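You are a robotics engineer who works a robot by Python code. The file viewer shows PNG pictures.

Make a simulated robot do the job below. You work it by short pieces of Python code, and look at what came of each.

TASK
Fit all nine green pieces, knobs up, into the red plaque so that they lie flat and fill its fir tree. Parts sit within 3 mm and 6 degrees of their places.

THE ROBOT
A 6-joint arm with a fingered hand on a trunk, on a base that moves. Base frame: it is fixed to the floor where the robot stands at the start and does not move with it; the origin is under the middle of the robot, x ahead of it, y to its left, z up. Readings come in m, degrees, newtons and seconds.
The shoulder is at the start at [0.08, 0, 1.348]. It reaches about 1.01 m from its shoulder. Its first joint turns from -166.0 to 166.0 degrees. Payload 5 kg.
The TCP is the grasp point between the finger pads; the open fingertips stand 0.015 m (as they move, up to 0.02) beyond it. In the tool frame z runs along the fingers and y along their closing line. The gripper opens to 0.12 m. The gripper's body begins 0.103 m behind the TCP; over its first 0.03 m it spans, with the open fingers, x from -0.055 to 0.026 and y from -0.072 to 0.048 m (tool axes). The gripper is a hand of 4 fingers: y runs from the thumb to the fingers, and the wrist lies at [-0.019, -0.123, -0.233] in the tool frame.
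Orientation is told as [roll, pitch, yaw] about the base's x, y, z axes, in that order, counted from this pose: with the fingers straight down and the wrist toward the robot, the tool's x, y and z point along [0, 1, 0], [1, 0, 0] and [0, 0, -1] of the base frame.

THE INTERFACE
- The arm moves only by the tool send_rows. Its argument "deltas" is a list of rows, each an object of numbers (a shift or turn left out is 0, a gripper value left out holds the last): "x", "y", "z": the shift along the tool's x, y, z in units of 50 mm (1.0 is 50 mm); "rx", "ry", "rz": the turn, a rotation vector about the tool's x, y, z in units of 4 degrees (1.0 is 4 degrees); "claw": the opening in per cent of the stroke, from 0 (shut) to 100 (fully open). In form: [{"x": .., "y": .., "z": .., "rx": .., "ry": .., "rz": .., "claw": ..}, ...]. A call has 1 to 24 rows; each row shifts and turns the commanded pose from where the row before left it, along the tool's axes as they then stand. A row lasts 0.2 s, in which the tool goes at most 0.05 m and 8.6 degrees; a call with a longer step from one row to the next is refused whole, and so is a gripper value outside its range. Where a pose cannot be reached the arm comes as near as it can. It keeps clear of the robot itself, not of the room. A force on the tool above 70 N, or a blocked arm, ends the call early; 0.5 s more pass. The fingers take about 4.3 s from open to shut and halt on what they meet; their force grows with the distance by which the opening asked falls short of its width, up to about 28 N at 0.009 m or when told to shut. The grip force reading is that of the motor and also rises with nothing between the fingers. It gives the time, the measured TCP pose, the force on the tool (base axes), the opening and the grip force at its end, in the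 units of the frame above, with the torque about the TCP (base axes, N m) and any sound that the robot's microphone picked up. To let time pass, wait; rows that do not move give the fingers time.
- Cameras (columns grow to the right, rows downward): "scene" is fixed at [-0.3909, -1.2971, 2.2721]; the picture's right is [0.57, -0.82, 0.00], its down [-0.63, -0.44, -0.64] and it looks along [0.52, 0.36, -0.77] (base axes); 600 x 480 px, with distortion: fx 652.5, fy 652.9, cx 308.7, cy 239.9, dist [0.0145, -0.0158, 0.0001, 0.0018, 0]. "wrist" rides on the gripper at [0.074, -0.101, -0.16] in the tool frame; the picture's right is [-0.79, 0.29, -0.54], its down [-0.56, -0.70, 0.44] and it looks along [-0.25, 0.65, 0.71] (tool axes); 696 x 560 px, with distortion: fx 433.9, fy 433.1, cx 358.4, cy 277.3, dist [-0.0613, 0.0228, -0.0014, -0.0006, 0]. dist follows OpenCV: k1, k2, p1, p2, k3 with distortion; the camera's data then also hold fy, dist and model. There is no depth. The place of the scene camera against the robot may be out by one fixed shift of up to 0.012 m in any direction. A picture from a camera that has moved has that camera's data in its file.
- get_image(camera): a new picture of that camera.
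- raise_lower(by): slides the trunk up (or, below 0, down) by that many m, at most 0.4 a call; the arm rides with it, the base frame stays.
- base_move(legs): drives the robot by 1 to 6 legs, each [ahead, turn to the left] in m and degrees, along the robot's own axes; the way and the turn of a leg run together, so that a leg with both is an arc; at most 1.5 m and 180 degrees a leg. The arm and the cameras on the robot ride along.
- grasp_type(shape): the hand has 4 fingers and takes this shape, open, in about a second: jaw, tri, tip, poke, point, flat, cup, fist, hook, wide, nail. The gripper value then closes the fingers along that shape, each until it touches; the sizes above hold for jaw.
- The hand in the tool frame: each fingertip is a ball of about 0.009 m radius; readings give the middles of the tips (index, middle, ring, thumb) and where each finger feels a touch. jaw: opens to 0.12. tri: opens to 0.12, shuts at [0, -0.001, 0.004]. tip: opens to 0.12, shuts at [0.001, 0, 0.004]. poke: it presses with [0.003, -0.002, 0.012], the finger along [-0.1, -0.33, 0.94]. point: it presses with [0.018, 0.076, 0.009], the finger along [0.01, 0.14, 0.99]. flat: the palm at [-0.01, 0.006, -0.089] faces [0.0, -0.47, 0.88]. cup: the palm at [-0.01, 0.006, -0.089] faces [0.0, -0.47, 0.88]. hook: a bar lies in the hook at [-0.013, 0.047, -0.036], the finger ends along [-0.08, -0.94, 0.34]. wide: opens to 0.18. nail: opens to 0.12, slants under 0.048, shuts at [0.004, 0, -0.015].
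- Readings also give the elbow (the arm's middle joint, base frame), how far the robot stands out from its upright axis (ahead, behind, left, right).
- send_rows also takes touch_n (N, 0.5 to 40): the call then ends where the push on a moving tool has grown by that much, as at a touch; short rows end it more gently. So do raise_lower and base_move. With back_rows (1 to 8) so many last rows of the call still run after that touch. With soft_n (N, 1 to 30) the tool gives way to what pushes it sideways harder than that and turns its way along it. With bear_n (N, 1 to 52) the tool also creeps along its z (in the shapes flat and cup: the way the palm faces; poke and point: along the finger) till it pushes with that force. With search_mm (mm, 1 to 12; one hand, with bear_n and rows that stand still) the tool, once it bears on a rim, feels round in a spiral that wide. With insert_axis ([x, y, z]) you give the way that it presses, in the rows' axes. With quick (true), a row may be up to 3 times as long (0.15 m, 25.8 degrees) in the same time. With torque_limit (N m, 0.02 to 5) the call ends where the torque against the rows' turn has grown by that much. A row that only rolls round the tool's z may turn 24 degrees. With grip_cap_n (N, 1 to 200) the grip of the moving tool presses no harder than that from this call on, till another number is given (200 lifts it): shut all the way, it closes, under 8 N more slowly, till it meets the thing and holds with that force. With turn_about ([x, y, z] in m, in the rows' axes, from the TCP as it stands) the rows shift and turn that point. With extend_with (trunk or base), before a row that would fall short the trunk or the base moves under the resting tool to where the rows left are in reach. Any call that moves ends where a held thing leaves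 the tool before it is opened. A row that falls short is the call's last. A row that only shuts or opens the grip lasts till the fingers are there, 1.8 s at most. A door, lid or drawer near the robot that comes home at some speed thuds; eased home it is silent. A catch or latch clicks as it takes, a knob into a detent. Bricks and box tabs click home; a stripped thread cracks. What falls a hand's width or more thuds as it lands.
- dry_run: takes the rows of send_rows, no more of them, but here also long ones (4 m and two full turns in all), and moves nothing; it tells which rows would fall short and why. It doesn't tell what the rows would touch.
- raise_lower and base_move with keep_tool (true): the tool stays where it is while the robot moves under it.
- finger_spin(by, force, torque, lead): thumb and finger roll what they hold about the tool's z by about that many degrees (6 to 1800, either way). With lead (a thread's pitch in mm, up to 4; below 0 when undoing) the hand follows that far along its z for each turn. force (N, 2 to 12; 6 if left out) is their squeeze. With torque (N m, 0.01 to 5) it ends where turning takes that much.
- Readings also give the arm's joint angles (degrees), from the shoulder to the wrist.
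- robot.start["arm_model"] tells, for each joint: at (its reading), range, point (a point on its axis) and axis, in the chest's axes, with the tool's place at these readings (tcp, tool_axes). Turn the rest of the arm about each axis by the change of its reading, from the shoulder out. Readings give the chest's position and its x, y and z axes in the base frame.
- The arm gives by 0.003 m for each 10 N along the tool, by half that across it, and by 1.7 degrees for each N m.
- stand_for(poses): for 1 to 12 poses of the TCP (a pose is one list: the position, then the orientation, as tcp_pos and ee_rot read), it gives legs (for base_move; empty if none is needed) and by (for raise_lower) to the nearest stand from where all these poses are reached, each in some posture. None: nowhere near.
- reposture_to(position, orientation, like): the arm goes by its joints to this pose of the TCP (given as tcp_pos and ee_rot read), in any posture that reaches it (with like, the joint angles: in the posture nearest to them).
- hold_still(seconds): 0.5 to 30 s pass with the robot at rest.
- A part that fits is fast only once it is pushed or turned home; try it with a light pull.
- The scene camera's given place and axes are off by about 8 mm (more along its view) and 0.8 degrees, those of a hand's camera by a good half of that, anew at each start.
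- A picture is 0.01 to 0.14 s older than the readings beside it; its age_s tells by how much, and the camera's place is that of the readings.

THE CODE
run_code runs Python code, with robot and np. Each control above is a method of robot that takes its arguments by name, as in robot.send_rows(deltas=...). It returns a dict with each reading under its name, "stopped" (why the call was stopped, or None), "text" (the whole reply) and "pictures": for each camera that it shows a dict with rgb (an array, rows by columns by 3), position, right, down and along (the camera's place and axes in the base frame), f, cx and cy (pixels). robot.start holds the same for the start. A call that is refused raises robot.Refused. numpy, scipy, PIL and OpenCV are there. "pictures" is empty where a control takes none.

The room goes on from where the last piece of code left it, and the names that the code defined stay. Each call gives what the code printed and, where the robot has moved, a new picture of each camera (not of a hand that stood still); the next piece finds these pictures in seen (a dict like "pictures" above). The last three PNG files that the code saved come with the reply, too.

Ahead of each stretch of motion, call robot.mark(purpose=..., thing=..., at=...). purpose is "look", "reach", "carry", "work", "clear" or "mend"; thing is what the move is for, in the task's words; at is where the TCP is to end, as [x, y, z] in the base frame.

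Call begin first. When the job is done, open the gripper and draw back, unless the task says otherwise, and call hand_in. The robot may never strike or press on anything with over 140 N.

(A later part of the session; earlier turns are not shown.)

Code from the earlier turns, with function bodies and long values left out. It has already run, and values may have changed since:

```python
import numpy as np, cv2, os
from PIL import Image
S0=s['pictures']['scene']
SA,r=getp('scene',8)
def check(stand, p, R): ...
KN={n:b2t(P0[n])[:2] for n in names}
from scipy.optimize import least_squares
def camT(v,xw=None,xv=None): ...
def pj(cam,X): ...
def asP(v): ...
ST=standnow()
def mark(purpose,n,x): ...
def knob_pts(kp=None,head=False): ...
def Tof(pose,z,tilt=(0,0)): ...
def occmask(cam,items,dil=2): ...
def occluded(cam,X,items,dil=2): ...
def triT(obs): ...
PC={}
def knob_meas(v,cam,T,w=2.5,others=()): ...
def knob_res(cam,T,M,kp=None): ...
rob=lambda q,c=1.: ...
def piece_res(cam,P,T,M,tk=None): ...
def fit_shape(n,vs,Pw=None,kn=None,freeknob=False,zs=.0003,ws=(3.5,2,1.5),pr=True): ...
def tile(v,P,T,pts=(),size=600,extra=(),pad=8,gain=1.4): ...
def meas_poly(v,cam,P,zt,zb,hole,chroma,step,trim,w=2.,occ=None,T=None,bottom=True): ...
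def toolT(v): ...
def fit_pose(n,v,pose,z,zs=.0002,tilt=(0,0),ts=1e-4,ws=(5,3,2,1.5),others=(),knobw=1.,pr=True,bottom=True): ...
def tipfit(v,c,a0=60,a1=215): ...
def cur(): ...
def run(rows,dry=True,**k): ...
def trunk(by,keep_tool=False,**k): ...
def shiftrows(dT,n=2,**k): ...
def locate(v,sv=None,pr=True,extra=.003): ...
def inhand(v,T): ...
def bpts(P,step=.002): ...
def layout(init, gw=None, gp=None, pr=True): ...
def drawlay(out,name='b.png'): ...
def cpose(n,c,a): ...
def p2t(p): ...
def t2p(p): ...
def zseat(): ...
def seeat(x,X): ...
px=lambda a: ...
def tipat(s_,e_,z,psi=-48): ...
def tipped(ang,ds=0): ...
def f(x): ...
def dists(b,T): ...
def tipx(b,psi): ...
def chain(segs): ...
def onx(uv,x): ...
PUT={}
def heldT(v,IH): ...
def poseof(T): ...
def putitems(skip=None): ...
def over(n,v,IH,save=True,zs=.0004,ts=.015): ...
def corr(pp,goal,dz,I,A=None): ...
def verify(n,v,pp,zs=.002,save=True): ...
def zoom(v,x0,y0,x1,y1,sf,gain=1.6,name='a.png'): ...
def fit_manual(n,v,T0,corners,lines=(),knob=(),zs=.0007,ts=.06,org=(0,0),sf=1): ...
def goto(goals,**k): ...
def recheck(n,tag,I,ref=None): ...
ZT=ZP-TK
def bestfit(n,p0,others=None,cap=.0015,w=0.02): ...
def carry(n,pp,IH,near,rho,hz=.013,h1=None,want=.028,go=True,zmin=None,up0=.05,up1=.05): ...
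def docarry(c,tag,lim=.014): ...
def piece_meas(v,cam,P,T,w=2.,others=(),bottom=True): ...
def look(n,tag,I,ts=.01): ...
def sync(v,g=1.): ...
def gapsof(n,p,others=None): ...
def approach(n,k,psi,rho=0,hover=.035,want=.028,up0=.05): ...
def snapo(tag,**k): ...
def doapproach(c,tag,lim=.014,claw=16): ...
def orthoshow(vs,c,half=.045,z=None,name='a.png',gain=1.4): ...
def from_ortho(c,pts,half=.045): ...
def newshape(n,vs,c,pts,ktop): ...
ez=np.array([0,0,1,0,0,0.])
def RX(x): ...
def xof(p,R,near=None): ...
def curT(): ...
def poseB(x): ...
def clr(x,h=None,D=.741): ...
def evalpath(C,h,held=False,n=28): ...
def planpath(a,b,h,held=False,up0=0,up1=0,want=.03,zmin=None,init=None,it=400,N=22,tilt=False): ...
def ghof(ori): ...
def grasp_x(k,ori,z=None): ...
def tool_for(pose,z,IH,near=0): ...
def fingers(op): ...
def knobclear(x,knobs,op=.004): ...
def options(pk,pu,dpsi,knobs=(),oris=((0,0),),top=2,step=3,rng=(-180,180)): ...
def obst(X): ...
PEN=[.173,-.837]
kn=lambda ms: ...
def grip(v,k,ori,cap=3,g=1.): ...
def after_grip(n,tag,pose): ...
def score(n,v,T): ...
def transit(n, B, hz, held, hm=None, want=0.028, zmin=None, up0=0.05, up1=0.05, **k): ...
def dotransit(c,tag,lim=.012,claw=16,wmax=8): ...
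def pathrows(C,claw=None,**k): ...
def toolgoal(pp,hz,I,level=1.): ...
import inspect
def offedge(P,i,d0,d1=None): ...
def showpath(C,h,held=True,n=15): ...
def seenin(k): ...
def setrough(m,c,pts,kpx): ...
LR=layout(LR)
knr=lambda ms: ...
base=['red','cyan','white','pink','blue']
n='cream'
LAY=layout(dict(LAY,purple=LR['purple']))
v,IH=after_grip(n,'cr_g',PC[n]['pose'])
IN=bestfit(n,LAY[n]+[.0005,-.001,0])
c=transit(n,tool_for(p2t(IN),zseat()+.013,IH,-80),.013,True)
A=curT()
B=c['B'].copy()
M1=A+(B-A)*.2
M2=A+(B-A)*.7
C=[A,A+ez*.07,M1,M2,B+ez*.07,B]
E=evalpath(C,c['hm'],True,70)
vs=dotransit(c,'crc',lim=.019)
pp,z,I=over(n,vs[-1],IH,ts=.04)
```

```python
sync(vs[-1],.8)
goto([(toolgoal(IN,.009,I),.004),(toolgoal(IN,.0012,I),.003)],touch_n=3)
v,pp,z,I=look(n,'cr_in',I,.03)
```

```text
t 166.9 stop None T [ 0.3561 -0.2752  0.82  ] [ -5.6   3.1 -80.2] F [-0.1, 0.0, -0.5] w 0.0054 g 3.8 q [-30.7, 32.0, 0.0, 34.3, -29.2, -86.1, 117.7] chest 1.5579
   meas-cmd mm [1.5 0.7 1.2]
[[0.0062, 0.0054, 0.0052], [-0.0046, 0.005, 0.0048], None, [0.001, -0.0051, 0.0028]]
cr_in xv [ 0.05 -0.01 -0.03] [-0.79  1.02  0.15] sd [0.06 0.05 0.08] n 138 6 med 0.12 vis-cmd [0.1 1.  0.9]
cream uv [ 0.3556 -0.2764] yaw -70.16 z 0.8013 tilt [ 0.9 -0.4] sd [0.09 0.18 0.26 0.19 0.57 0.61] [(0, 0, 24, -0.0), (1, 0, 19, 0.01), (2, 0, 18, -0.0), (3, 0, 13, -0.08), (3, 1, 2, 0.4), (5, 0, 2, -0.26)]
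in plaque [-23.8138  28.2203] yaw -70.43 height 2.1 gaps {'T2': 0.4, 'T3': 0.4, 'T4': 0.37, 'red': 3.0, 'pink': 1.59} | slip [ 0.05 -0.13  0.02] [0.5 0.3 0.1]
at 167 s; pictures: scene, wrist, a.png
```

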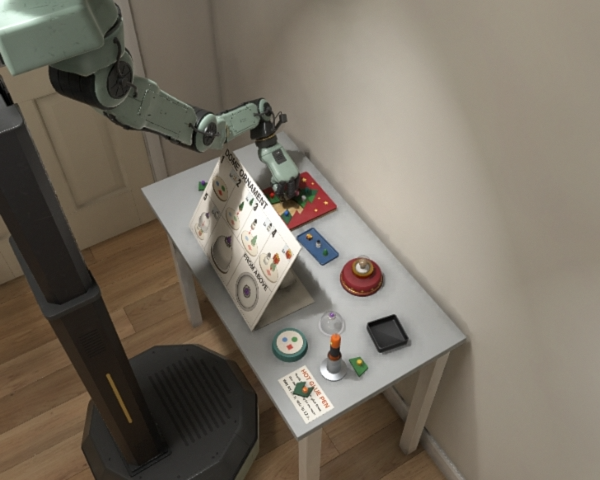

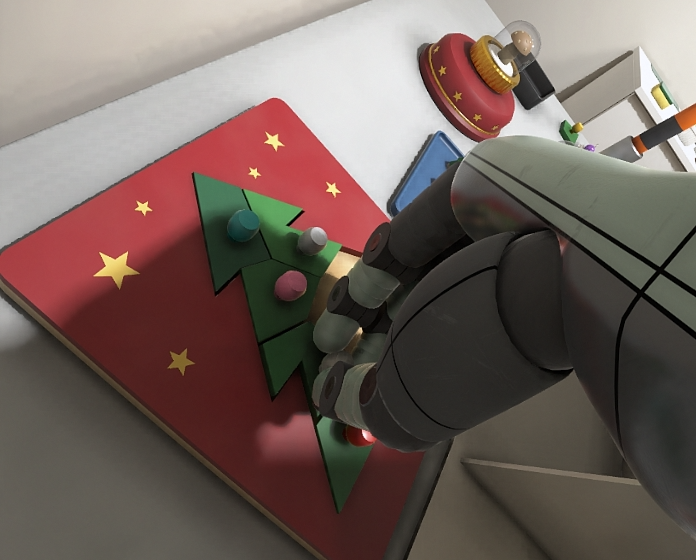

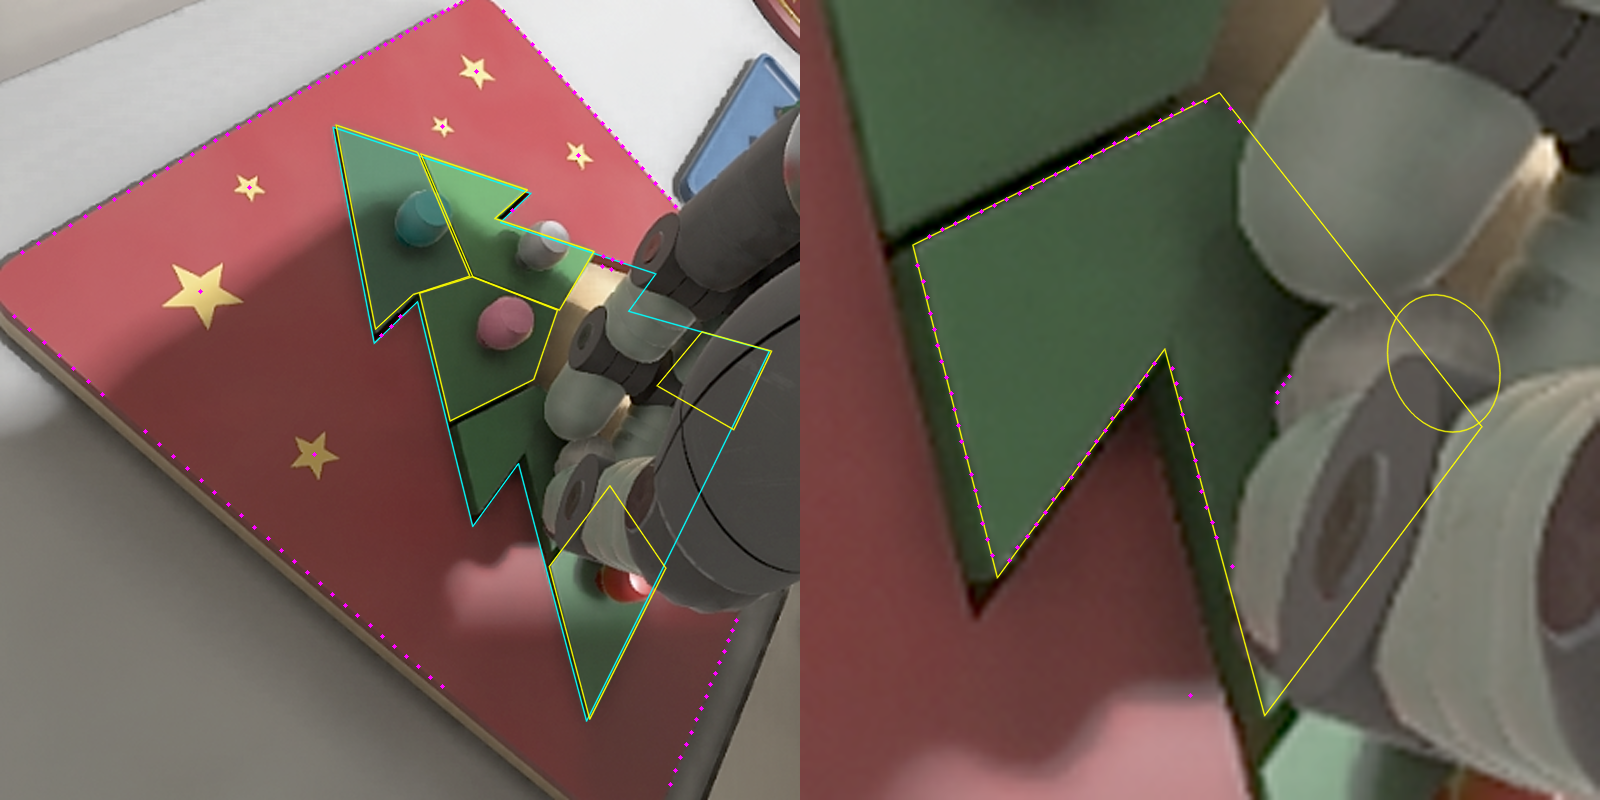

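```python
run(shiftrows([-.0005,.0005,-.0018],2),touch_n=3)
v,pp,z,I=look(n,'cr_home',I,.03)
def options2(pk,pu,dpsi,knobs,oris,top=3,step=3,minc=.008,op=.003):
    out=[]
    for rho,pit in oris:
        o=[]
        for psi in range(-180,180,step):
            xa=grasp_x(pk,(psi,rho,pit));xb=grasp_x(pu,(psi+dpsi,rho,pit),zseat());a=clr(xa);b=clr(xb)
            if min(a[0],b[0])<minc: continue
            qa=np.degrees(check((*ST[:3],a[2]),xa[:3],RX(xa))[0][6]);qb=np.degrees(check((*ST[:3],b[2]),xb[:3],RX(xb))[0][6])
            if abs(qa-qb)>220: continue
            o.append((round(float(knobclear(xb,knobs,op))*1000,1),round(1000*min(a[0],b[0])),(rho,pit),psi,round(psi+dpsi),a,b,round(qa),round(qb)))
        o.sort(key=lambda x:-min(x[0]*4+12,x[1]))
        for e in o[:top]: print(e)
LR.update(LAY);LR['orange']=np.array([-.024,-.029,np.radians(-121)])
for oth in(['cream','orange'],['cream']):
    print(oth);options2(PC['purple']['pose'][:2],p2t(LAY['purple'])[:2],34.6,knr(base+oth),[(r,p) for r in(-8,0,8) for p in(0,8)],top=2)
```

```text
t 167.6 stop None T [ 0.3557 -0.2758  0.8181] [ -5.9   2.5 -80.2] F [0.5, 0.0, 0.3] w 0.0054 g 2.5 q [-30.8, 33.2, 0.0, 31.6, -29.5, -85.2, 118.4] chest 1.558
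   meas-cmd mm [ 1.6 -0.5  1.1]
[[0.0061, 0.0061, 0.0052], [-0.0061, 0.0049, 0.0034], None, [0.0015, -0.0051, 0.0033]]
cr_home xv [0.04 0.08 0.04] [-1.02  0.92 -1.21] sd [0.06 0.05 0.08] n 142 6 med 0.10 vis-cmd [0.8 0.7 1.1]
cream uv [ 0.3562 -0.2748] yaw -69.60 z 0.7997 tilt [-0.2 -1.5] sd [0.1  0.19 0.35 0.19 0.84 0.57] [(0, 0, 24, 0.14), (1, 0, 19, 0.0), (2, 0, 18, 0.15), (3, 0, 17, 0.16), (3, 1, 5, -0.27), (4, 0, 1, 0.57), (5, 0, 1, 3.18)]
in plaque [-23.1884  29.8591] yaw -69.87 height 0.6 gaps {'T2': -1.46, 'T3': -1.21, 'T4': -1.33, 'red': 3.3, 'pink': 1.67} | slip [ 0.71 -1.42 -0.09] [-1.   1.2 -0.5]
['cream', 'orange']
(-1.1, 11, (-8, 0), 72, 107, (0.0113, 'card', 1.555, 63), (0.0143, 'card', 1.555, 38), -36, -117)
(-1.8, 11, (-8, 0), 69, 104, (0.0154, 'card', 1.555, 63), (0.0108, 'card', 1.555, 39), -31, -114)
(0.8, 14, (-8, 8), 72, 107, (0.0158, 'card', 1.555, 63), (0.0142, 'card', 1.555, 39), -28, -109)
(0.3, 11, (-8, 8), 69, 104, (0.0204, 'card', 1.555, 64), (0.0113, 'card', 1.555, 40), -24, -106)
(-4.2, 10, (0, 0), 54, 89, (0.0108, 'card', 1.555, 63), (0.0103, 'card', 1.555, 42), -11, -98)
(-2.0, 10, (0, 8), 54, 89, (0.0097, 'card', 1.555, 63), (0.0169, 'card', 1.555, 42), -8, -90)
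(-2.1, 9, (0, 8), 45, 80, (0.0238, 'card', 1.555, 63), (0.0086, 'card', 1.555, 45), 6, -81)
(0.6, 15, (8, 8), 156, 191, (0.0153, 'card', 1.551, 29), (0.0416, 'card', 1.492, 5), -117, -167)
(1.2, 11, (8, 8), 153, 188, (0.0109, 'card', 1.555, 29), (0.0409, 'card', 1.489, 8), -116, -164)
['cream']
(3.7, 11, (-8, 0), 69, 104, (0.0154, 'card', 1.555, 63), (0.0108, 'card', 1.555, 39), -31, -114)
(2.9, 11, (-8, 0), 72, 107, (0.0113, 'card', 1.555, 63), (0.0143, 'card', 1.555, 38), -36, -117)
(2.3, 14, (-8, 8), 72, 107, (0.0158, 'card', 1.555, 63), (0.0142, 'card', 1.555, 39), -28, -109)
(3.1, 11, (-8, 8), 69, 104, (0.0204, 'card', 1.555, 64), (0.0113, 'card', 1.555, 40), -24, -106)
(2.5, 10, (0, 0), 54, 89, (0.0108, 'card', 1.555, 63), (0.0103, 'card', 1.555, 42), -11, -98)
(1.2, 14, (0, 8), 51, 86, (0.0144, 'card', 1.555, 63), (0.0145, 'card', 1.555, 43), -4, -87)
(0.5, 11, (0, 8), 48, 83, (0.0191, 'card', 1.555, 63), (0.0114, 'card', 1.555, 44), 1, -84)
(4.6, 15, (8, 8), 156, 191, (0.0153, 'card', 1.551, 29), (0.0416, 'card', 1.492, 5), -117, -167)
(3.8, 11, (8, 8), 153, 188, (0.0109, 'card', 1.555, 29), (0.0409, 'card', 1.489, 8), -116, -164)
at 168 s; pictures: scene, wrist, a.png
```

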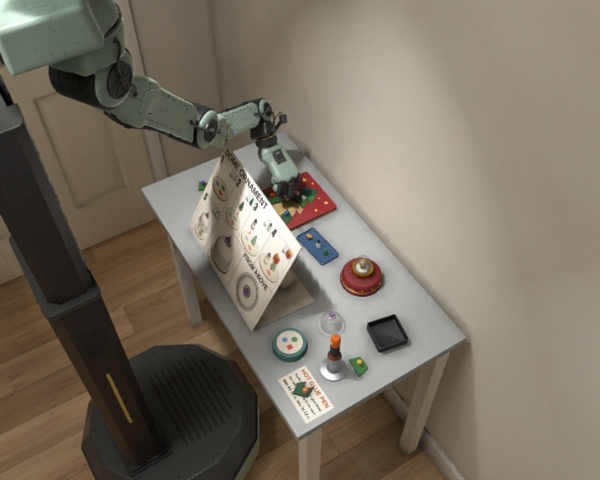

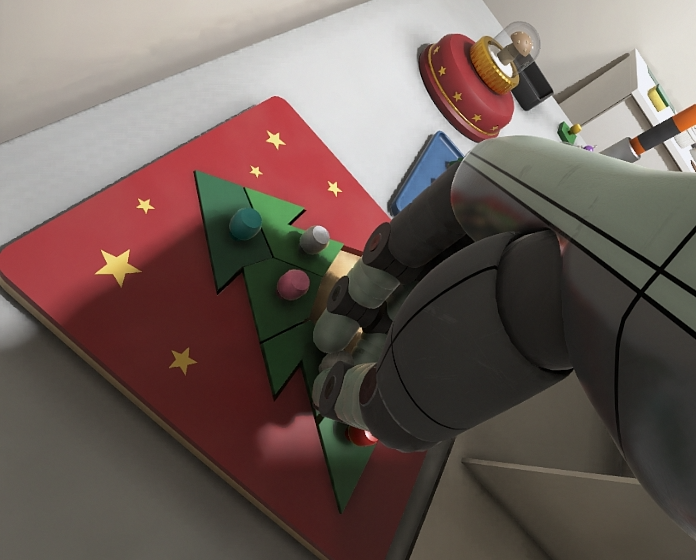

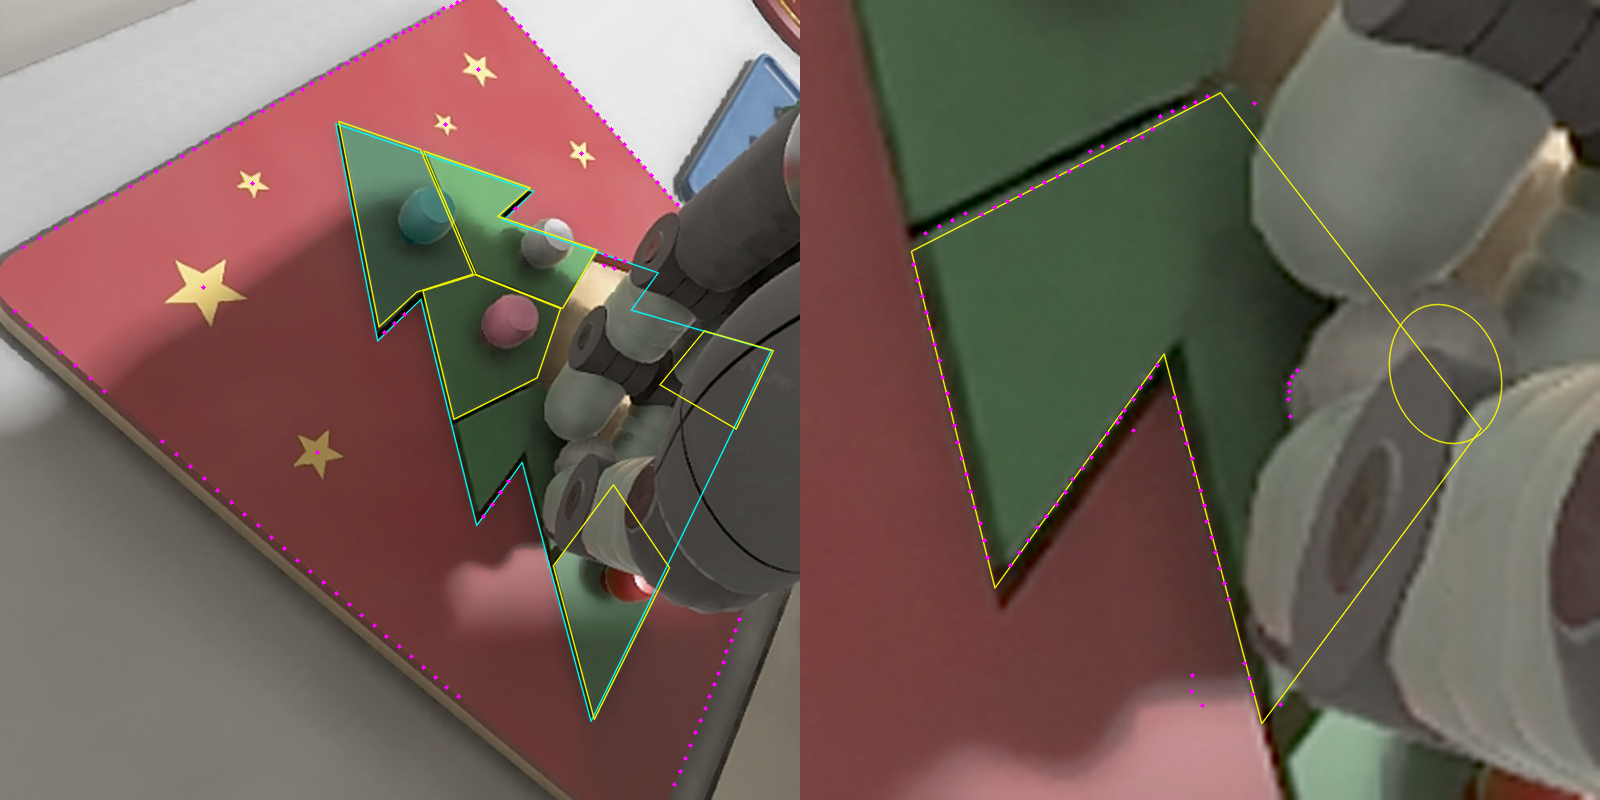

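```python
mark('clear',n,curT()+ez*.04);run([dict(claw=11)],dry=False);PUT[n]=np.array([-.0235,.0284,np.radians(-70.4)])
for oth in(['cream','orange'],):
    print(oth);options2(PC['purple']['pose'][:2],p2t(LAY['purple'])[:2],34.6,knr(base+oth),[(r,p) for r in(-14,-11,-4,4,12) for p in(4,8,12)],top=2,step=3)
print('orange');options2(KN['orange'],p2t(LR['orange'])[:2],-121,knr(base+['cream']),[(0,0),(0,6),(-6,4)],top=5,step=4)
print('orange after purple');options2(KN['orange'],p2t(LR['orange'])[:2],-121,knr(base+['cream','purple']),[(0,0),(0,6),(-6,4)],top=3,step=4)
```

```text
t 169.1 stop None T [ 0.3558 -0.2759  0.8182] [ -5.9   2.5 -80.2] F [0.7, 0.0, -0.7] w 0.0127 g 0.1 q [-30.8, 33.2, 0.0, 31.7, -29.5, -85.2, 118.4] chest 1.5579
   meas-cmd mm [ 1.6 -0.5  1.2]
['cream', 'orange']
(-0.1, 13, (-14, 4), 84, 119, (0.0144, 'card', 1.555, 64), (0.0134, 'card', 1.555, 36), -48, -127)
(0.4, 10, (-14, 4), 81, 116, (0.0192, 'card', 1.555, 64), (0.0099, 'card', 1.555, 37), -42, -124)
(-0.5, 11, (-14, 8), 84, 119, (0.0201, 'card', 1.555, 65), (0.0107, 'card', 1.555, 37), -42, -124)
(-1.0, 14, (-14, 8), 87, 122, (0.0154, 'card', 1.555, 65), (0.014, 'card', 1.555, 36), -47, -126)
(-0.5, 10, (-14, 12), -72, -37, (0.0214, 'toad', 1.555, 22), (0.0097, 'card', 1.555, 36), 126, 68)
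(-0.8, 12, (-14, 12), -75, -40, (0.0224, 'toad', 1.555, 21), (0.0119, 'card', 1.555, 35), 128, 71)
(0.6, 14, (-11, 4), 78, 113, (0.0135, 'card', 1.555, 65), (0.0138, 'card', 1.555, 37), -40, -120)
(0.3, 10, (-11, 4), 75, 110, (0.0183, 'card', 1.555, 64), (0.0104, 'card', 1.555, 38), -34, -117)
(0.4, 12, (-11, 8), 78, 113, (0.0183, 'card', 1.555, 64), (0.0123, 'card', 1.555, 38), -35, -116)
(-0.3, 14, (-11, 8), 81, 116, (0.0137, 'card', 1.555, 64), (0.0155, 'card', 1.555, 37), -40, -119)
(0.1, 12, (-11, 12), 78, 113, (0.027, 'card', 1.555, 60), (0.0115, 'card', 1.555, 39), -32, -113)
(0.9, 10, (-11, 12), 75, 110, (0.0312, 'card', 1.555, 60), (0.0099, 'card', 1.555, 40), -27, -110)
(-2.1, 12, (-4, 4), 63, 98, (0.0121, 'card', 1.555, 65), (0.0141, 'card', 1.555, 40), -21, -103)
(-2.5, 11, (-4, 4), 60, 95, (0.017, 'card', 1.555, 65), (0.0109, 'card', 1.555, 41), -15, -100)
(-0.8, 13, (-4, 8), 63, 98, (0.0129, 'card', 1.555, 63), (0.0162, 'card', 1.555, 40), -18, -99)
(-0.3, 8, (-4, 8), 66, 101, (0.0084, 'card', 1.555, 63), (0.0182, 'card', 1.555, 39), -23, -102)
(0.4, 14, (-4, 12), 66, 101, (0.014, 'card', 1.555, 58), (0.0199, 'card', 1.555, 40), -21, -99)
(0.0, 18, (-4, 12), 63, 98, (0.0177, 'card', 1.555, 59), (0.0175, 'card', 1.555, 41), -16, -96)
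(-3.5, 9, (4, 4), 42, 77, (0.0168, 'card', 1.555, 64), (0.009, 'card', 1.555, 45), 7, -82)
(-3.7, 13, (4, 4), 45, 80, (0.0139, 'card', 1.555, 64), (0.0126, 'card', 1.555, 44), 2, -85)
(-1.9, 8, (4, 8), 36, 71, (0.0222, 'card', 1.555, 64), (0.0085, 'card', 1.555, 46), 16, -72)
(-2.2, 12, (4, 8), 39, 74, (0.0173, 'card', 1.555, 64), (0.0116, 'card', 1.555, 45), 11, -75)
(-0.8, 8, (4, 12), 42, 77, (0.0085, 'card', 1.555, 59), (0.0197, 'card', 1.555, 43), 5, -75)
(-1.4, 13, (4, 12), 39, 74, (0.0127, 'card', 1.555, 59), (0.018, 'card', 1.555, 44), 10, -72)
(2.0, 18, (12, 4), 150, 185, (0.0185, 'card', 1.525, 26), (0.0211, 'card', 1.444, 6), -112, -159)
(1.4, 21, (12, 4), 153, 188, (0.023, 'toad', 1.521, 25), (0.0212, 'card', 1.447, 6), -114, -162)
(1.8, 20, (12, 8), 150, 185, (0.0204, 'card', 1.537, 29), (0.034, 'card', 1.476, 12), -110, -159)
(1.2, 24, (12, 8), 153, 188, (0.0241, 'toad', 1.533, 28), (0.0349, 'card', 1.479, 10), -112, -162)
(2.4, 24, (12, 12), 147, 182, (0.0236, 'card', 1.551, 29), (0.0472, 'card', 1.503, 16), -107, -156)
(2.3, 21, (12, 12), 144, 179, (0.0214, 'card', 1.554, 29), (0.0462, 'card', 1.5, 17), -105, -154)
orange
(3.2, 29, (0, 0), -108, -229, (0.0289, 'pen', 1.555, 54), (0.041, 'wall', 1.518, 23), 69, -132)
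(4.1, 23, (0, 0), -112, -233, (0.0233, 'pen', 1.555, 52), (0.0464, 'wall', 1.526, 26), 74, -130)
(2.4, 35, (0, 0), -104, -225, (0.0348, 'pen', 1.555, 57), (0.0361, 'wall', 1.51, 21), 64, -135)
(1.6, 32, (0, 0), -100, -221, (0.0411, 'pen', 1.555, 60), (0.0317, 'wall', 1.503, 19), 59, -137)
(5.1, 18, (0, 0), -116, -237, (0.0184, 'pen', 1.555, 49), (0.0515, 'card', 1.534, 28), 78, -128)
(3.2, 23, (0, 6), -108, -229, (0.0226, 'pen', 1.555, 52), (0.0588, 'wall', 1.548, 29), 62, -131)
(2.4, 27, (0, 6), -104, -225, (0.0269, 'pen', 1.555, 54), (0.0551, 'wall', 1.542, 28), 57, -134)
(2.2, 35, (0, 6), -60, -181, (0.0521, 'pen', 1.555, 63), (0.0354, 'wall', 1.506, 6), -11, -166)
(4.1, 19, (0, 6), -112, -233, (0.0191, 'pen', 1.555, 50), (0.0629, 'wall', 1.554, 29), 66, -129)
(1.7, 32, (0, 6), -100, -221, (0.0319, 'pen', 1.555, 56), (0.0518, 'wall', 1.537, 26), 52, -137)
(6.5, 27, (-6, 4), -32, -153, (0.0281, 'pen', 1.555, 63), (0.0266, 'wall', 1.495, 5), -51, 167)
(2.3, 23, (-6, 4), -104, -225, (0.0228, 'pen', 1.555, 50), (0.0593, 'card', 1.555, 30), 60, -140)
(1.6, 28, (-6, 4), -100, -221, (0.0282, 'pen', 1.555, 52), (0.0603, 'wall', 1.55, 29), 55, -143)
(3.1, 18, (-6, 4), -108, -229, (0.0181, 'pen', 1.555, 47), (0.0511, 'card', 1.555, 30), 64, -136)
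(1.5, 31, (-6, 4), -64, -185, (0.0431, 'pen', 1.555, 62), (0.0306, 'wall', 1.504, 4), 3, -168)
orange after purple
(0.3, 24, (0, 0), -92, -213, (0.0538, 'pen', 1.555, 61), (0.0244, 'wall', 1.49, 16), 48, -142)
(2.2, 13, (0, 0), -144, -265, (0.0133, 'pen', 1.555, 32), (0.0159, 'card', 1.555, 37), 104, -106)
(0.2, 22, (0, 0), -88, -209, (0.0558, 'pen', 1.555, 61), (0.0216, 'wall', 1.484, 14), 41, -145)
(2.2, 35, (0, 6), -60, -181, (0.0521, 'pen', 1.555, 63), (0.0354, 'wall', 1.506, 6), -11, -166)
(1.5, 35, (0, 6), -64, -185, (0.0542, 'pen', 1.555, 63), (0.0351, 'wall', 1.507, 9), -4, -163)
(1.1, 18, (0, 6), -144, -265, (0.0208, 'pen', 1.555, 33), (0.0178, 'card', 1.555, 37), 99, -100)
(6.5, 27, (-6, 4), -32, -153, (0.0281, 'pen', 1.555, 63), (0.0266, 'wall', 1.495, 5), -51, 167)
(1.5, 31, (-6, 4), -64, -185, (0.0431, 'pen', 1.555, 62), (0.0306, 'wall', 1.504, 4), 3, -168)
(0.9, 33, (-6, 4), -68, -189, (0.0433, 'pen', 1.555, 62), (0.0326, 'wall', 1.507, 7), 10, -165)
at 169 s; pictures: scene, wrist
```

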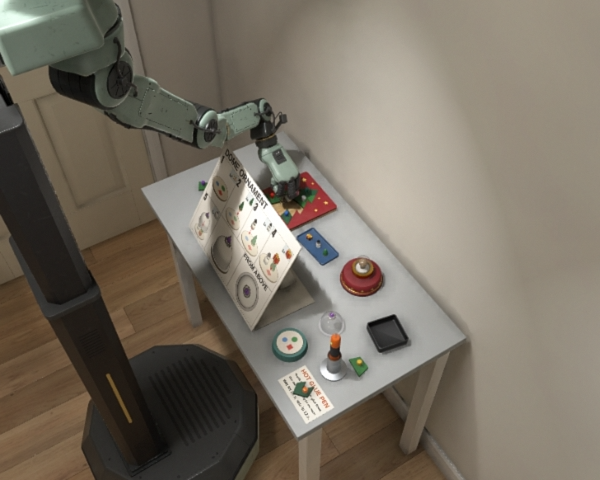

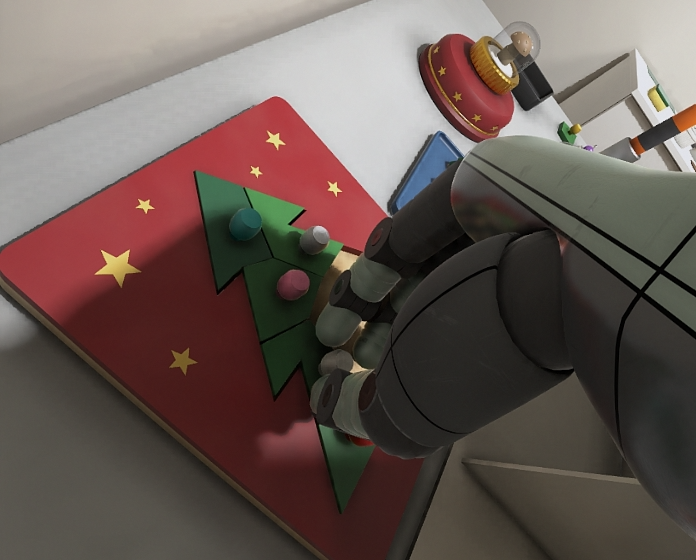

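```python
n='orange';k=KN[n];ori=(-105,0,0);G=grasp_x(k,ori);print(PEN)
c=transit(n,G+ez*.05,.05,False,it=800);showpath(c['C'],c['hm'],n=21)
```

```text
[0.173, -0.837]
[   0.0773   -0.8553    0.8566 -105.        0.        0.    ] h 1.5579 -> 1.5579 -> 1.552 (0.0333, 'pen', 1.552, 56) (0.0522, 'pen', 1.552, 49)
path: clear 23 mm (at 0.78), joint margin 6, Dmax 0.7407, zmax 1.075, q7 jump 3
[[   0.354   -0.275    0.817  -79.867   -5.904    2.557]
 [   0.356   -0.307    0.887  -74.572   -5.633    2.44 ]
 [   0.348   -0.388    0.983  -67.592   -4.947    2.143]
 [   0.321   -0.495    1.053  -66.461   -4.009    1.736]
 [   0.273   -0.61     1.075  -72.635   -2.952    1.279]
 [   0.212   -0.713    1.046  -83.604   -1.895    0.821]
 [   0.148   -0.793    0.984  -95.002   -0.957    0.415]
 [   0.098   -0.84     0.913 -102.716   -0.271    0.118]
 [   0.077   -0.855    0.862 -105.       0.       0.   ]] 28
[  0.354  -0.275   0.817 -79.867  -5.904   2.557] [-31.  33.   0.  31. -30. -85. 119.] 25 card 29 104 card
[  0.355  -0.281   0.837 -78.749  -5.857   2.537] [-30.  29.   0.  43. -30. -90. 114.] 28 card 25 110 card
[  0.356  -0.296   0.869 -76.137  -5.726   2.48 ] [-29.  24.   0.  57. -31. -96. 106.] 38 card 19 123 card
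[  0.356  -0.32    0.906 -72.965  -5.523   2.392] [ -27.   19.    0.   71.  -33. -101.   97.] 55 card 14 136 card
[  0.353  -0.351   0.946 -69.945  -5.26    2.278] [ -24.   15.    0.   83.  -35. -104.   87.] 74 card 11 142 card
[  0.348  -0.388   0.983 -67.592  -4.947   2.143] [ -21.   12.    0.   94.  -37. -107.   78.] 94 card 8 138 card
[  0.34   -0.429   1.016 -66.243  -4.594   1.99 ] [ -16.    9.    0.  103.  -37. -108.   69.] 100 card 7 131 card
[  0.328  -0.473   1.043 -66.079  -4.21    1.823] [ -11.    7.    0.  110.  -38. -109.   62.] 94 card 6 120 card
[  0.313  -0.518   1.062 -67.148  -3.803   1.647] [  -5.    5.    0.  116.  -37. -109.   56.] 86 card 6 107 card
[  0.295  -0.564   1.073 -69.385  -3.381   1.464] [   2.    3.    0.  120.  -36. -108.   52.] 75 card 7 91 card
[  0.273  -0.61    1.075 -72.635  -2.952   1.279] [   9.    2.    0.  122.  -35. -107.   49.] 57 card 8 71 card
[  0.25   -0.653   1.069 -76.673  -2.523   1.093] [  16.   -0.    0.  123.  -34. -104.   48.] 36 card 11 51 card
[  0.224  -0.694   1.055 -81.227  -2.101   0.91 ] [  23.   -2.    0.  123.  -32. -101.   48.] 26 card 14 60 card
[  0.198  -0.731   1.036 -85.998  -1.694   0.734] [ 29.  -3.   0. 120. -31. -96.  48.] 43 card 19 92 card
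[  0.173  -0.765   1.012 -90.685  -1.31    0.567] [ 35.  -4.   0. 117. -31. -92.  50.] 66 pen 23 82 pen
[  0.148  -0.793   0.984 -95.002  -0.957   0.415] [ 41.  -5.   0. 113. -30. -87.  51.] 33 pen 28 47 pen
[  0.125  -0.816   0.955 -98.703  -0.644   0.279] [ 45.  -5.   0. 108. -30. -82.  53.] 25 pen 33 38 pen
[   0.106   -0.834    0.927 -101.603   -0.381    0.165] [ 49.  -5.   0. 103. -30. -77.  55.] 42 pen 38 53 pen
[   0.091   -0.846    0.9   -103.598   -0.178    0.077] [ 52.  -5.   0.  99. -30. -72.  57.] 49 pen 43 69 pen
[   0.081   -0.853    0.878 -104.688   -0.047    0.02 ] [ 54.  -5.   0.  95. -31. -69.  59.] 54 pen 46 75 pen
[   0.077   -0.855    0.862 -105.       0.       0.   ] [ 54.  -4.   0.  92. -31. -66.  60.] 53 pen 49 78 pen
at 169 s; pictures: none, as the robot has not moved
```

```python
C=list(c['C']);C[1]=C[0]+ez*.10;C[-1]=c['B'].copy();C[-2]=C[-1]+ez*.07;E=evalpath(C,c['hm'],False,90);print(E[:,0].min(),E[:,1].min(),E[:,2].max())
c.update(C=C,E=E,h1=c['hm']);vs=dotransit(c,'or',lim=.02);orthoshow(vs,k)
```

```text
0.02519537515556278 3.8677524409951585 0.7407473415574328
t 174.3 stop None T [ 0.0777 -0.8555  0.8541] [   0.2    0.3 -105.2] F [-0.1, -1.4, -0.4] w 0.0188 g 0.0 q [54.3, -4.0, 0.0, 90.5, -31.3, -65.4, 60.4] chest 1.5579
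   meas-cmd mm [ 0.5 -0.2 -2.5]
or_1 xv [0. 0. 0.] [0. 0. 0.] sd [0.6 0.6 0.6] n 0 0 med 0.00 vis-cmd [ 0.6  1.  -2.1]
[[0.0107, 0.0174, 0.0049], [-0.0115, 0.0193, 0.0051], [-0.0326, -0.0084, -0.0668], [-0.0001, -0.0197, 0.0035]] None
at 174 s; pictures: scene, wrist, a.png
```

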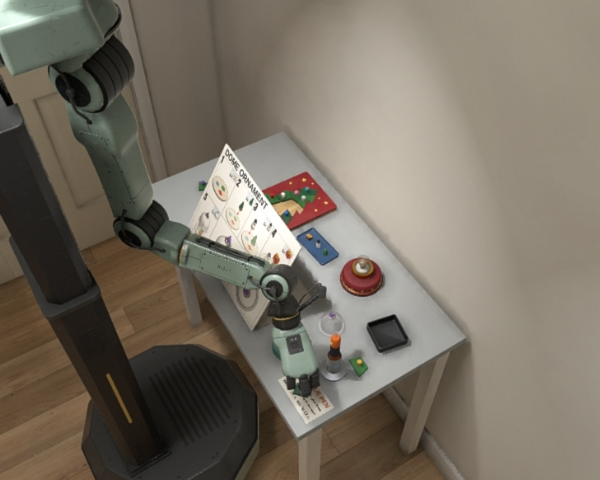

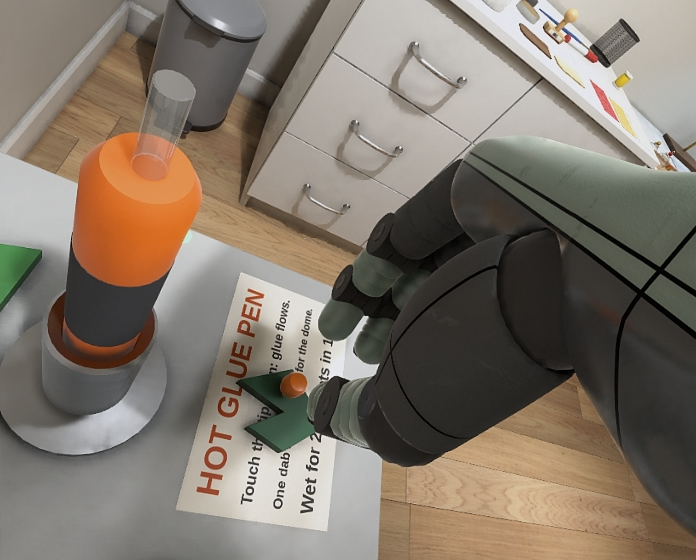

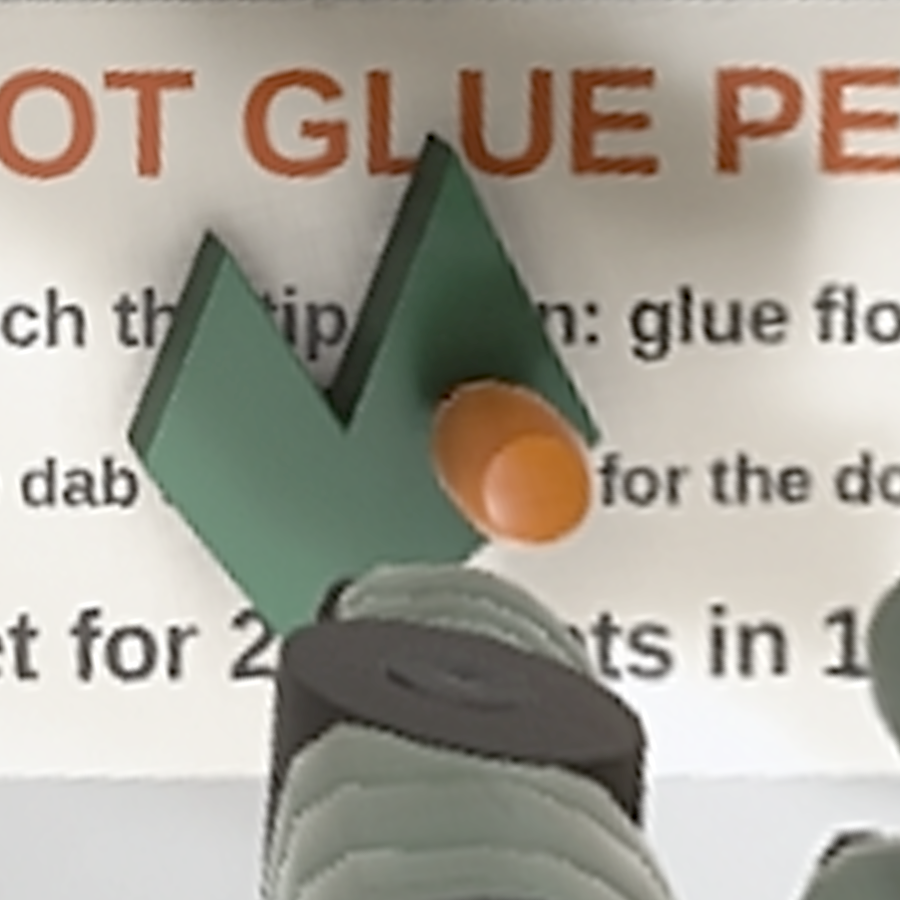

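```python
v=vs[-1];cam=camT(v)
def f(x): return np.r_[pj(cam,[x[0],x[1],ZT+.004])[0]-[82,389],pj(cam,[x[0],x[1],x[2]])[0]-[150,168],pj(cam,[x[0],x[1],x[3]])[0]-[173,85]]
o=least_squares(f,[*PEN,.93,.96]);print(o.x,o.x[2:]-ZT,o.fun)
print(type(S0),type(SA),v.keys())
sc=robot.get_image(camera='scene');print(sc.keys())
```

```text
[ 0.1741 -0.8345  0.9456  0.9656] [0.1634 0.1834] [ 2.5087  0.6908 -1.6854 -0.5079  0.5458  0.1699]
<class 'dict'> <class 'dict'> dict_keys(['position', 'right', 'down', 'along', 'f', 'cx', 'cy', 'fy', 'dist', 'model', 'age_s', 'rgb', 'tag', 'r', 'scene', 'mask', 'items', 'xv', 'lin', 'M'])
dict_keys(['stopped', 'text', 'taken', 'pictures'])
at 174 s; pictures: none, as the robot has not moved
```

```python
PEN=[.174,-.835]
src=inspect.getsource(obst).replace("pen=np.minimum(sdcyl(X,*PEN,.019,ZT+.08),sdcyl(X,*PEN,.014,ZT+.162))","pen=np.minimum(np.minimum(sdcyl(X,*PEN,.019,ZT+.08),sdcyl(X,*PEN,.014,ZT+.165)),sdcyl(X,*PEN,.005,ZT+.187))");exec(src)
print(evalpath(c['C'],c['hm'],False,90)[:,0].min())
def cmpscene(box,sf=4,name='b.png'):
    s=np.mean([robot.get_image(camera='scene')['pictures']['scene']['rgb'].astype(float) for i in range(4)],0);x0,y0,x1,y1=box
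    Image.fromarray(np.hstack([cv2.resize(np.clip(a[y0:y1,x0:x1],0,255).astype(np.uint8),None,fx=sf,fy=sf,interpolation=cv2.INTER_CUBIC) for a in(SA['rgb'],s)])).save(name)
cmpscene((230,160,430,420))
ko=k.copy();im=newshape(n,vs,ko,[(226,252),(144,459),(320,682),(600,441),(451,155),(346,430)],(536,486));PC[n].pop('sd',None);PC[n].pop('rough',None);Image.fromarray(im).save('c.png')
```

```text
0.022371824344284235
orange knob [ 0.0795 -0.8598] z 0.7898 tk 0.0075  area 1150 <53> 23.9 <120> 27.8 <89> 37.5 <104> 32.5 <48> 30.4 <307> 22.2 off [[0.0, 0.0]]
at 174 s; pictures: b.png, c.png
```

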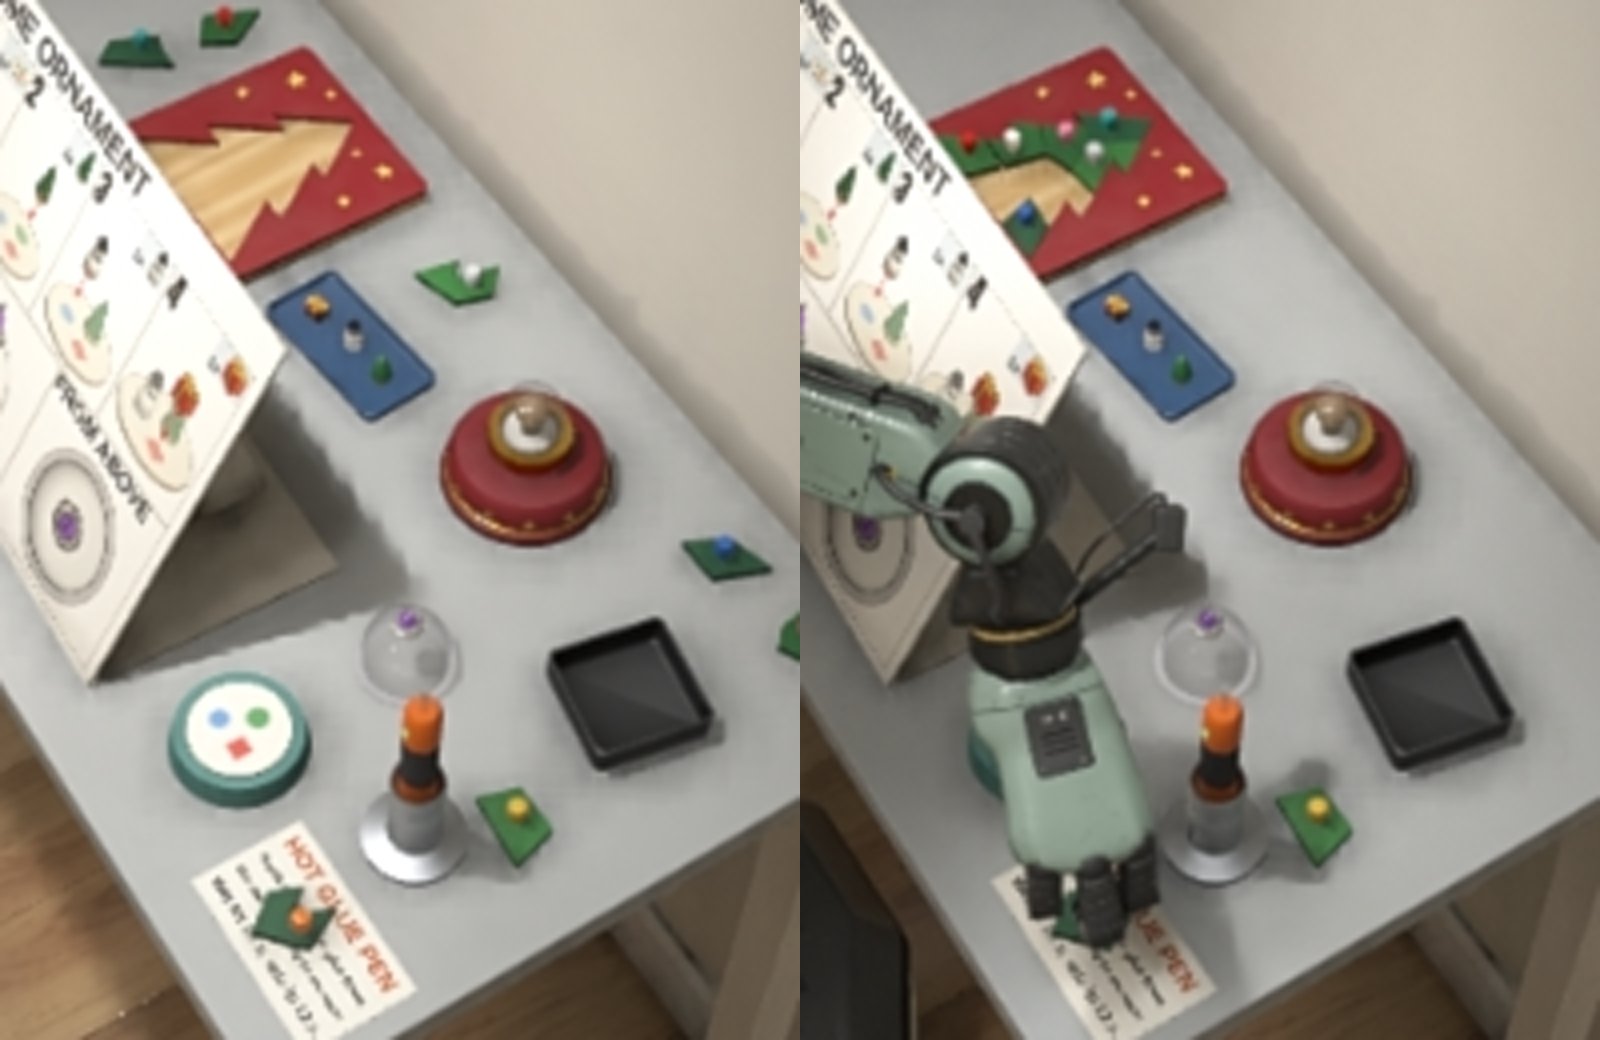

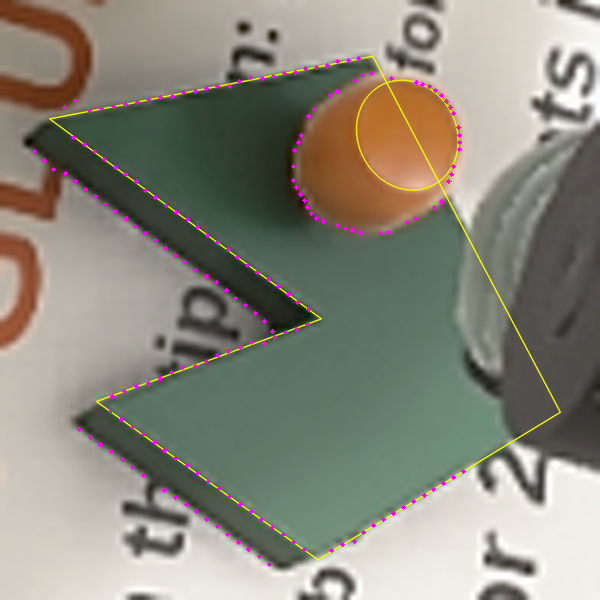

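```python
PC[n]['P']=offedge(PC[n]['P'],2,.0002);LAY=layout(dict(LAY,orange=LR['orange']));print(LAY['orange'])
k=PC[n]['pose'][:2];print(clr(grasp_x(k,ori),h=1.558))
grip(vs[-1],k,ori,g=.85);v,IH=after_grip(n,'or_g',PC[n]['pose'])
```

```text
gap wall 0.91 piece 0.93
cyan2-white3 0.9 0.9; cyan1-pink1 0.8 0.9; cyan0-T8 1.1 1.0; cyan3-T10 0.9 1.0; cyan4-T9 0.9 1.0; white4-pink0 0.9 1.0; white5-orange1 0.8 1.2; white0-T1 0.9 0.9; white1-T0 0.9 0.7; white2-T10 0.9 0.9; red2-cream4 0.9 1.1; red0-T4 1.0 0.9; red3-T5 0.9 1.0; pink3-cream0 0.7 0.9; pink4-purple3 0.9 1.0; pink2-T7 0.9 0.9; blue0-orange3 1.3 0.9; blue2-T4 1.0 1.0; blue3-T3 0.9 0.9; cream5-purple0 0.8 1.1; cream1-T7 1.0 0.9; cream2-T6 0.8 0.7; cream3-T5 0.9 0.9; purple2-orange2 0.8 1.1; orange0-T1 0.9 1.0; orange4-T3 0.8 0.9; orange5-T2 1.0 0.8
[-0.0233 -0.0275 -2.1415]
(0.0287, 'pen', 1.558, 57)
clear 0.028749796071343463 D 0.6251475281465015 jm 49.69407358303244 move [ 0.0027 -0.0026 -0.0482  0.1112 -0.1376 -0.219 ]
t 177.3 stop None T [ 0.0806 -0.8566  0.8078] [  -0.1   -0.2 -105.1] F [-0.3, -0.1, -0.3] w 0.0046 g 2.0 q [53.9, -2.0, 0.0, 80.1, -34.4, -58.5, 66.0] chest 1.5579
   meas-cmd mm [0.1 0.4 1.2]
[[0.0114, 0.0114, 0.0047], [-0.0121, 0.0094, 0.0043], [-0.0332, -0.0077, -0.0707], [0.0001, -0.0123, 0.0022]] [[0.0047, 0.0071, 0.0045], [-0.0051, 0.0067, 0.005], None, [0.0009, -0.0029, 0.0035]]
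or_g xv [0. 0. 0.] [0. 0. 0.] sd [0.6 0.6 0.6] n 0 0 med 0.00 vis-cmd [-0.2 -0.3  0.8]
orange uv [ 0.0798 -0.8604] yaw -1.95 z 0.7896 tilt [ 1.3 -0.5] sd [0.18 0.12 0.31 0.3  0.38 0.55] [(0, 0, 19, -0.11), (0, 1, 18, 0.11), (1, 0, 11, -0.03), (3, 0, 13, -0.01), (4, 0, 14, -0.01), (4, 1, 20, 0.06), (5, 0, 10, 0.07)]
in hand [0.0003 0.0031 0.0178]
at 177 s; pictures: scene, wrist, b.png, a.png
```

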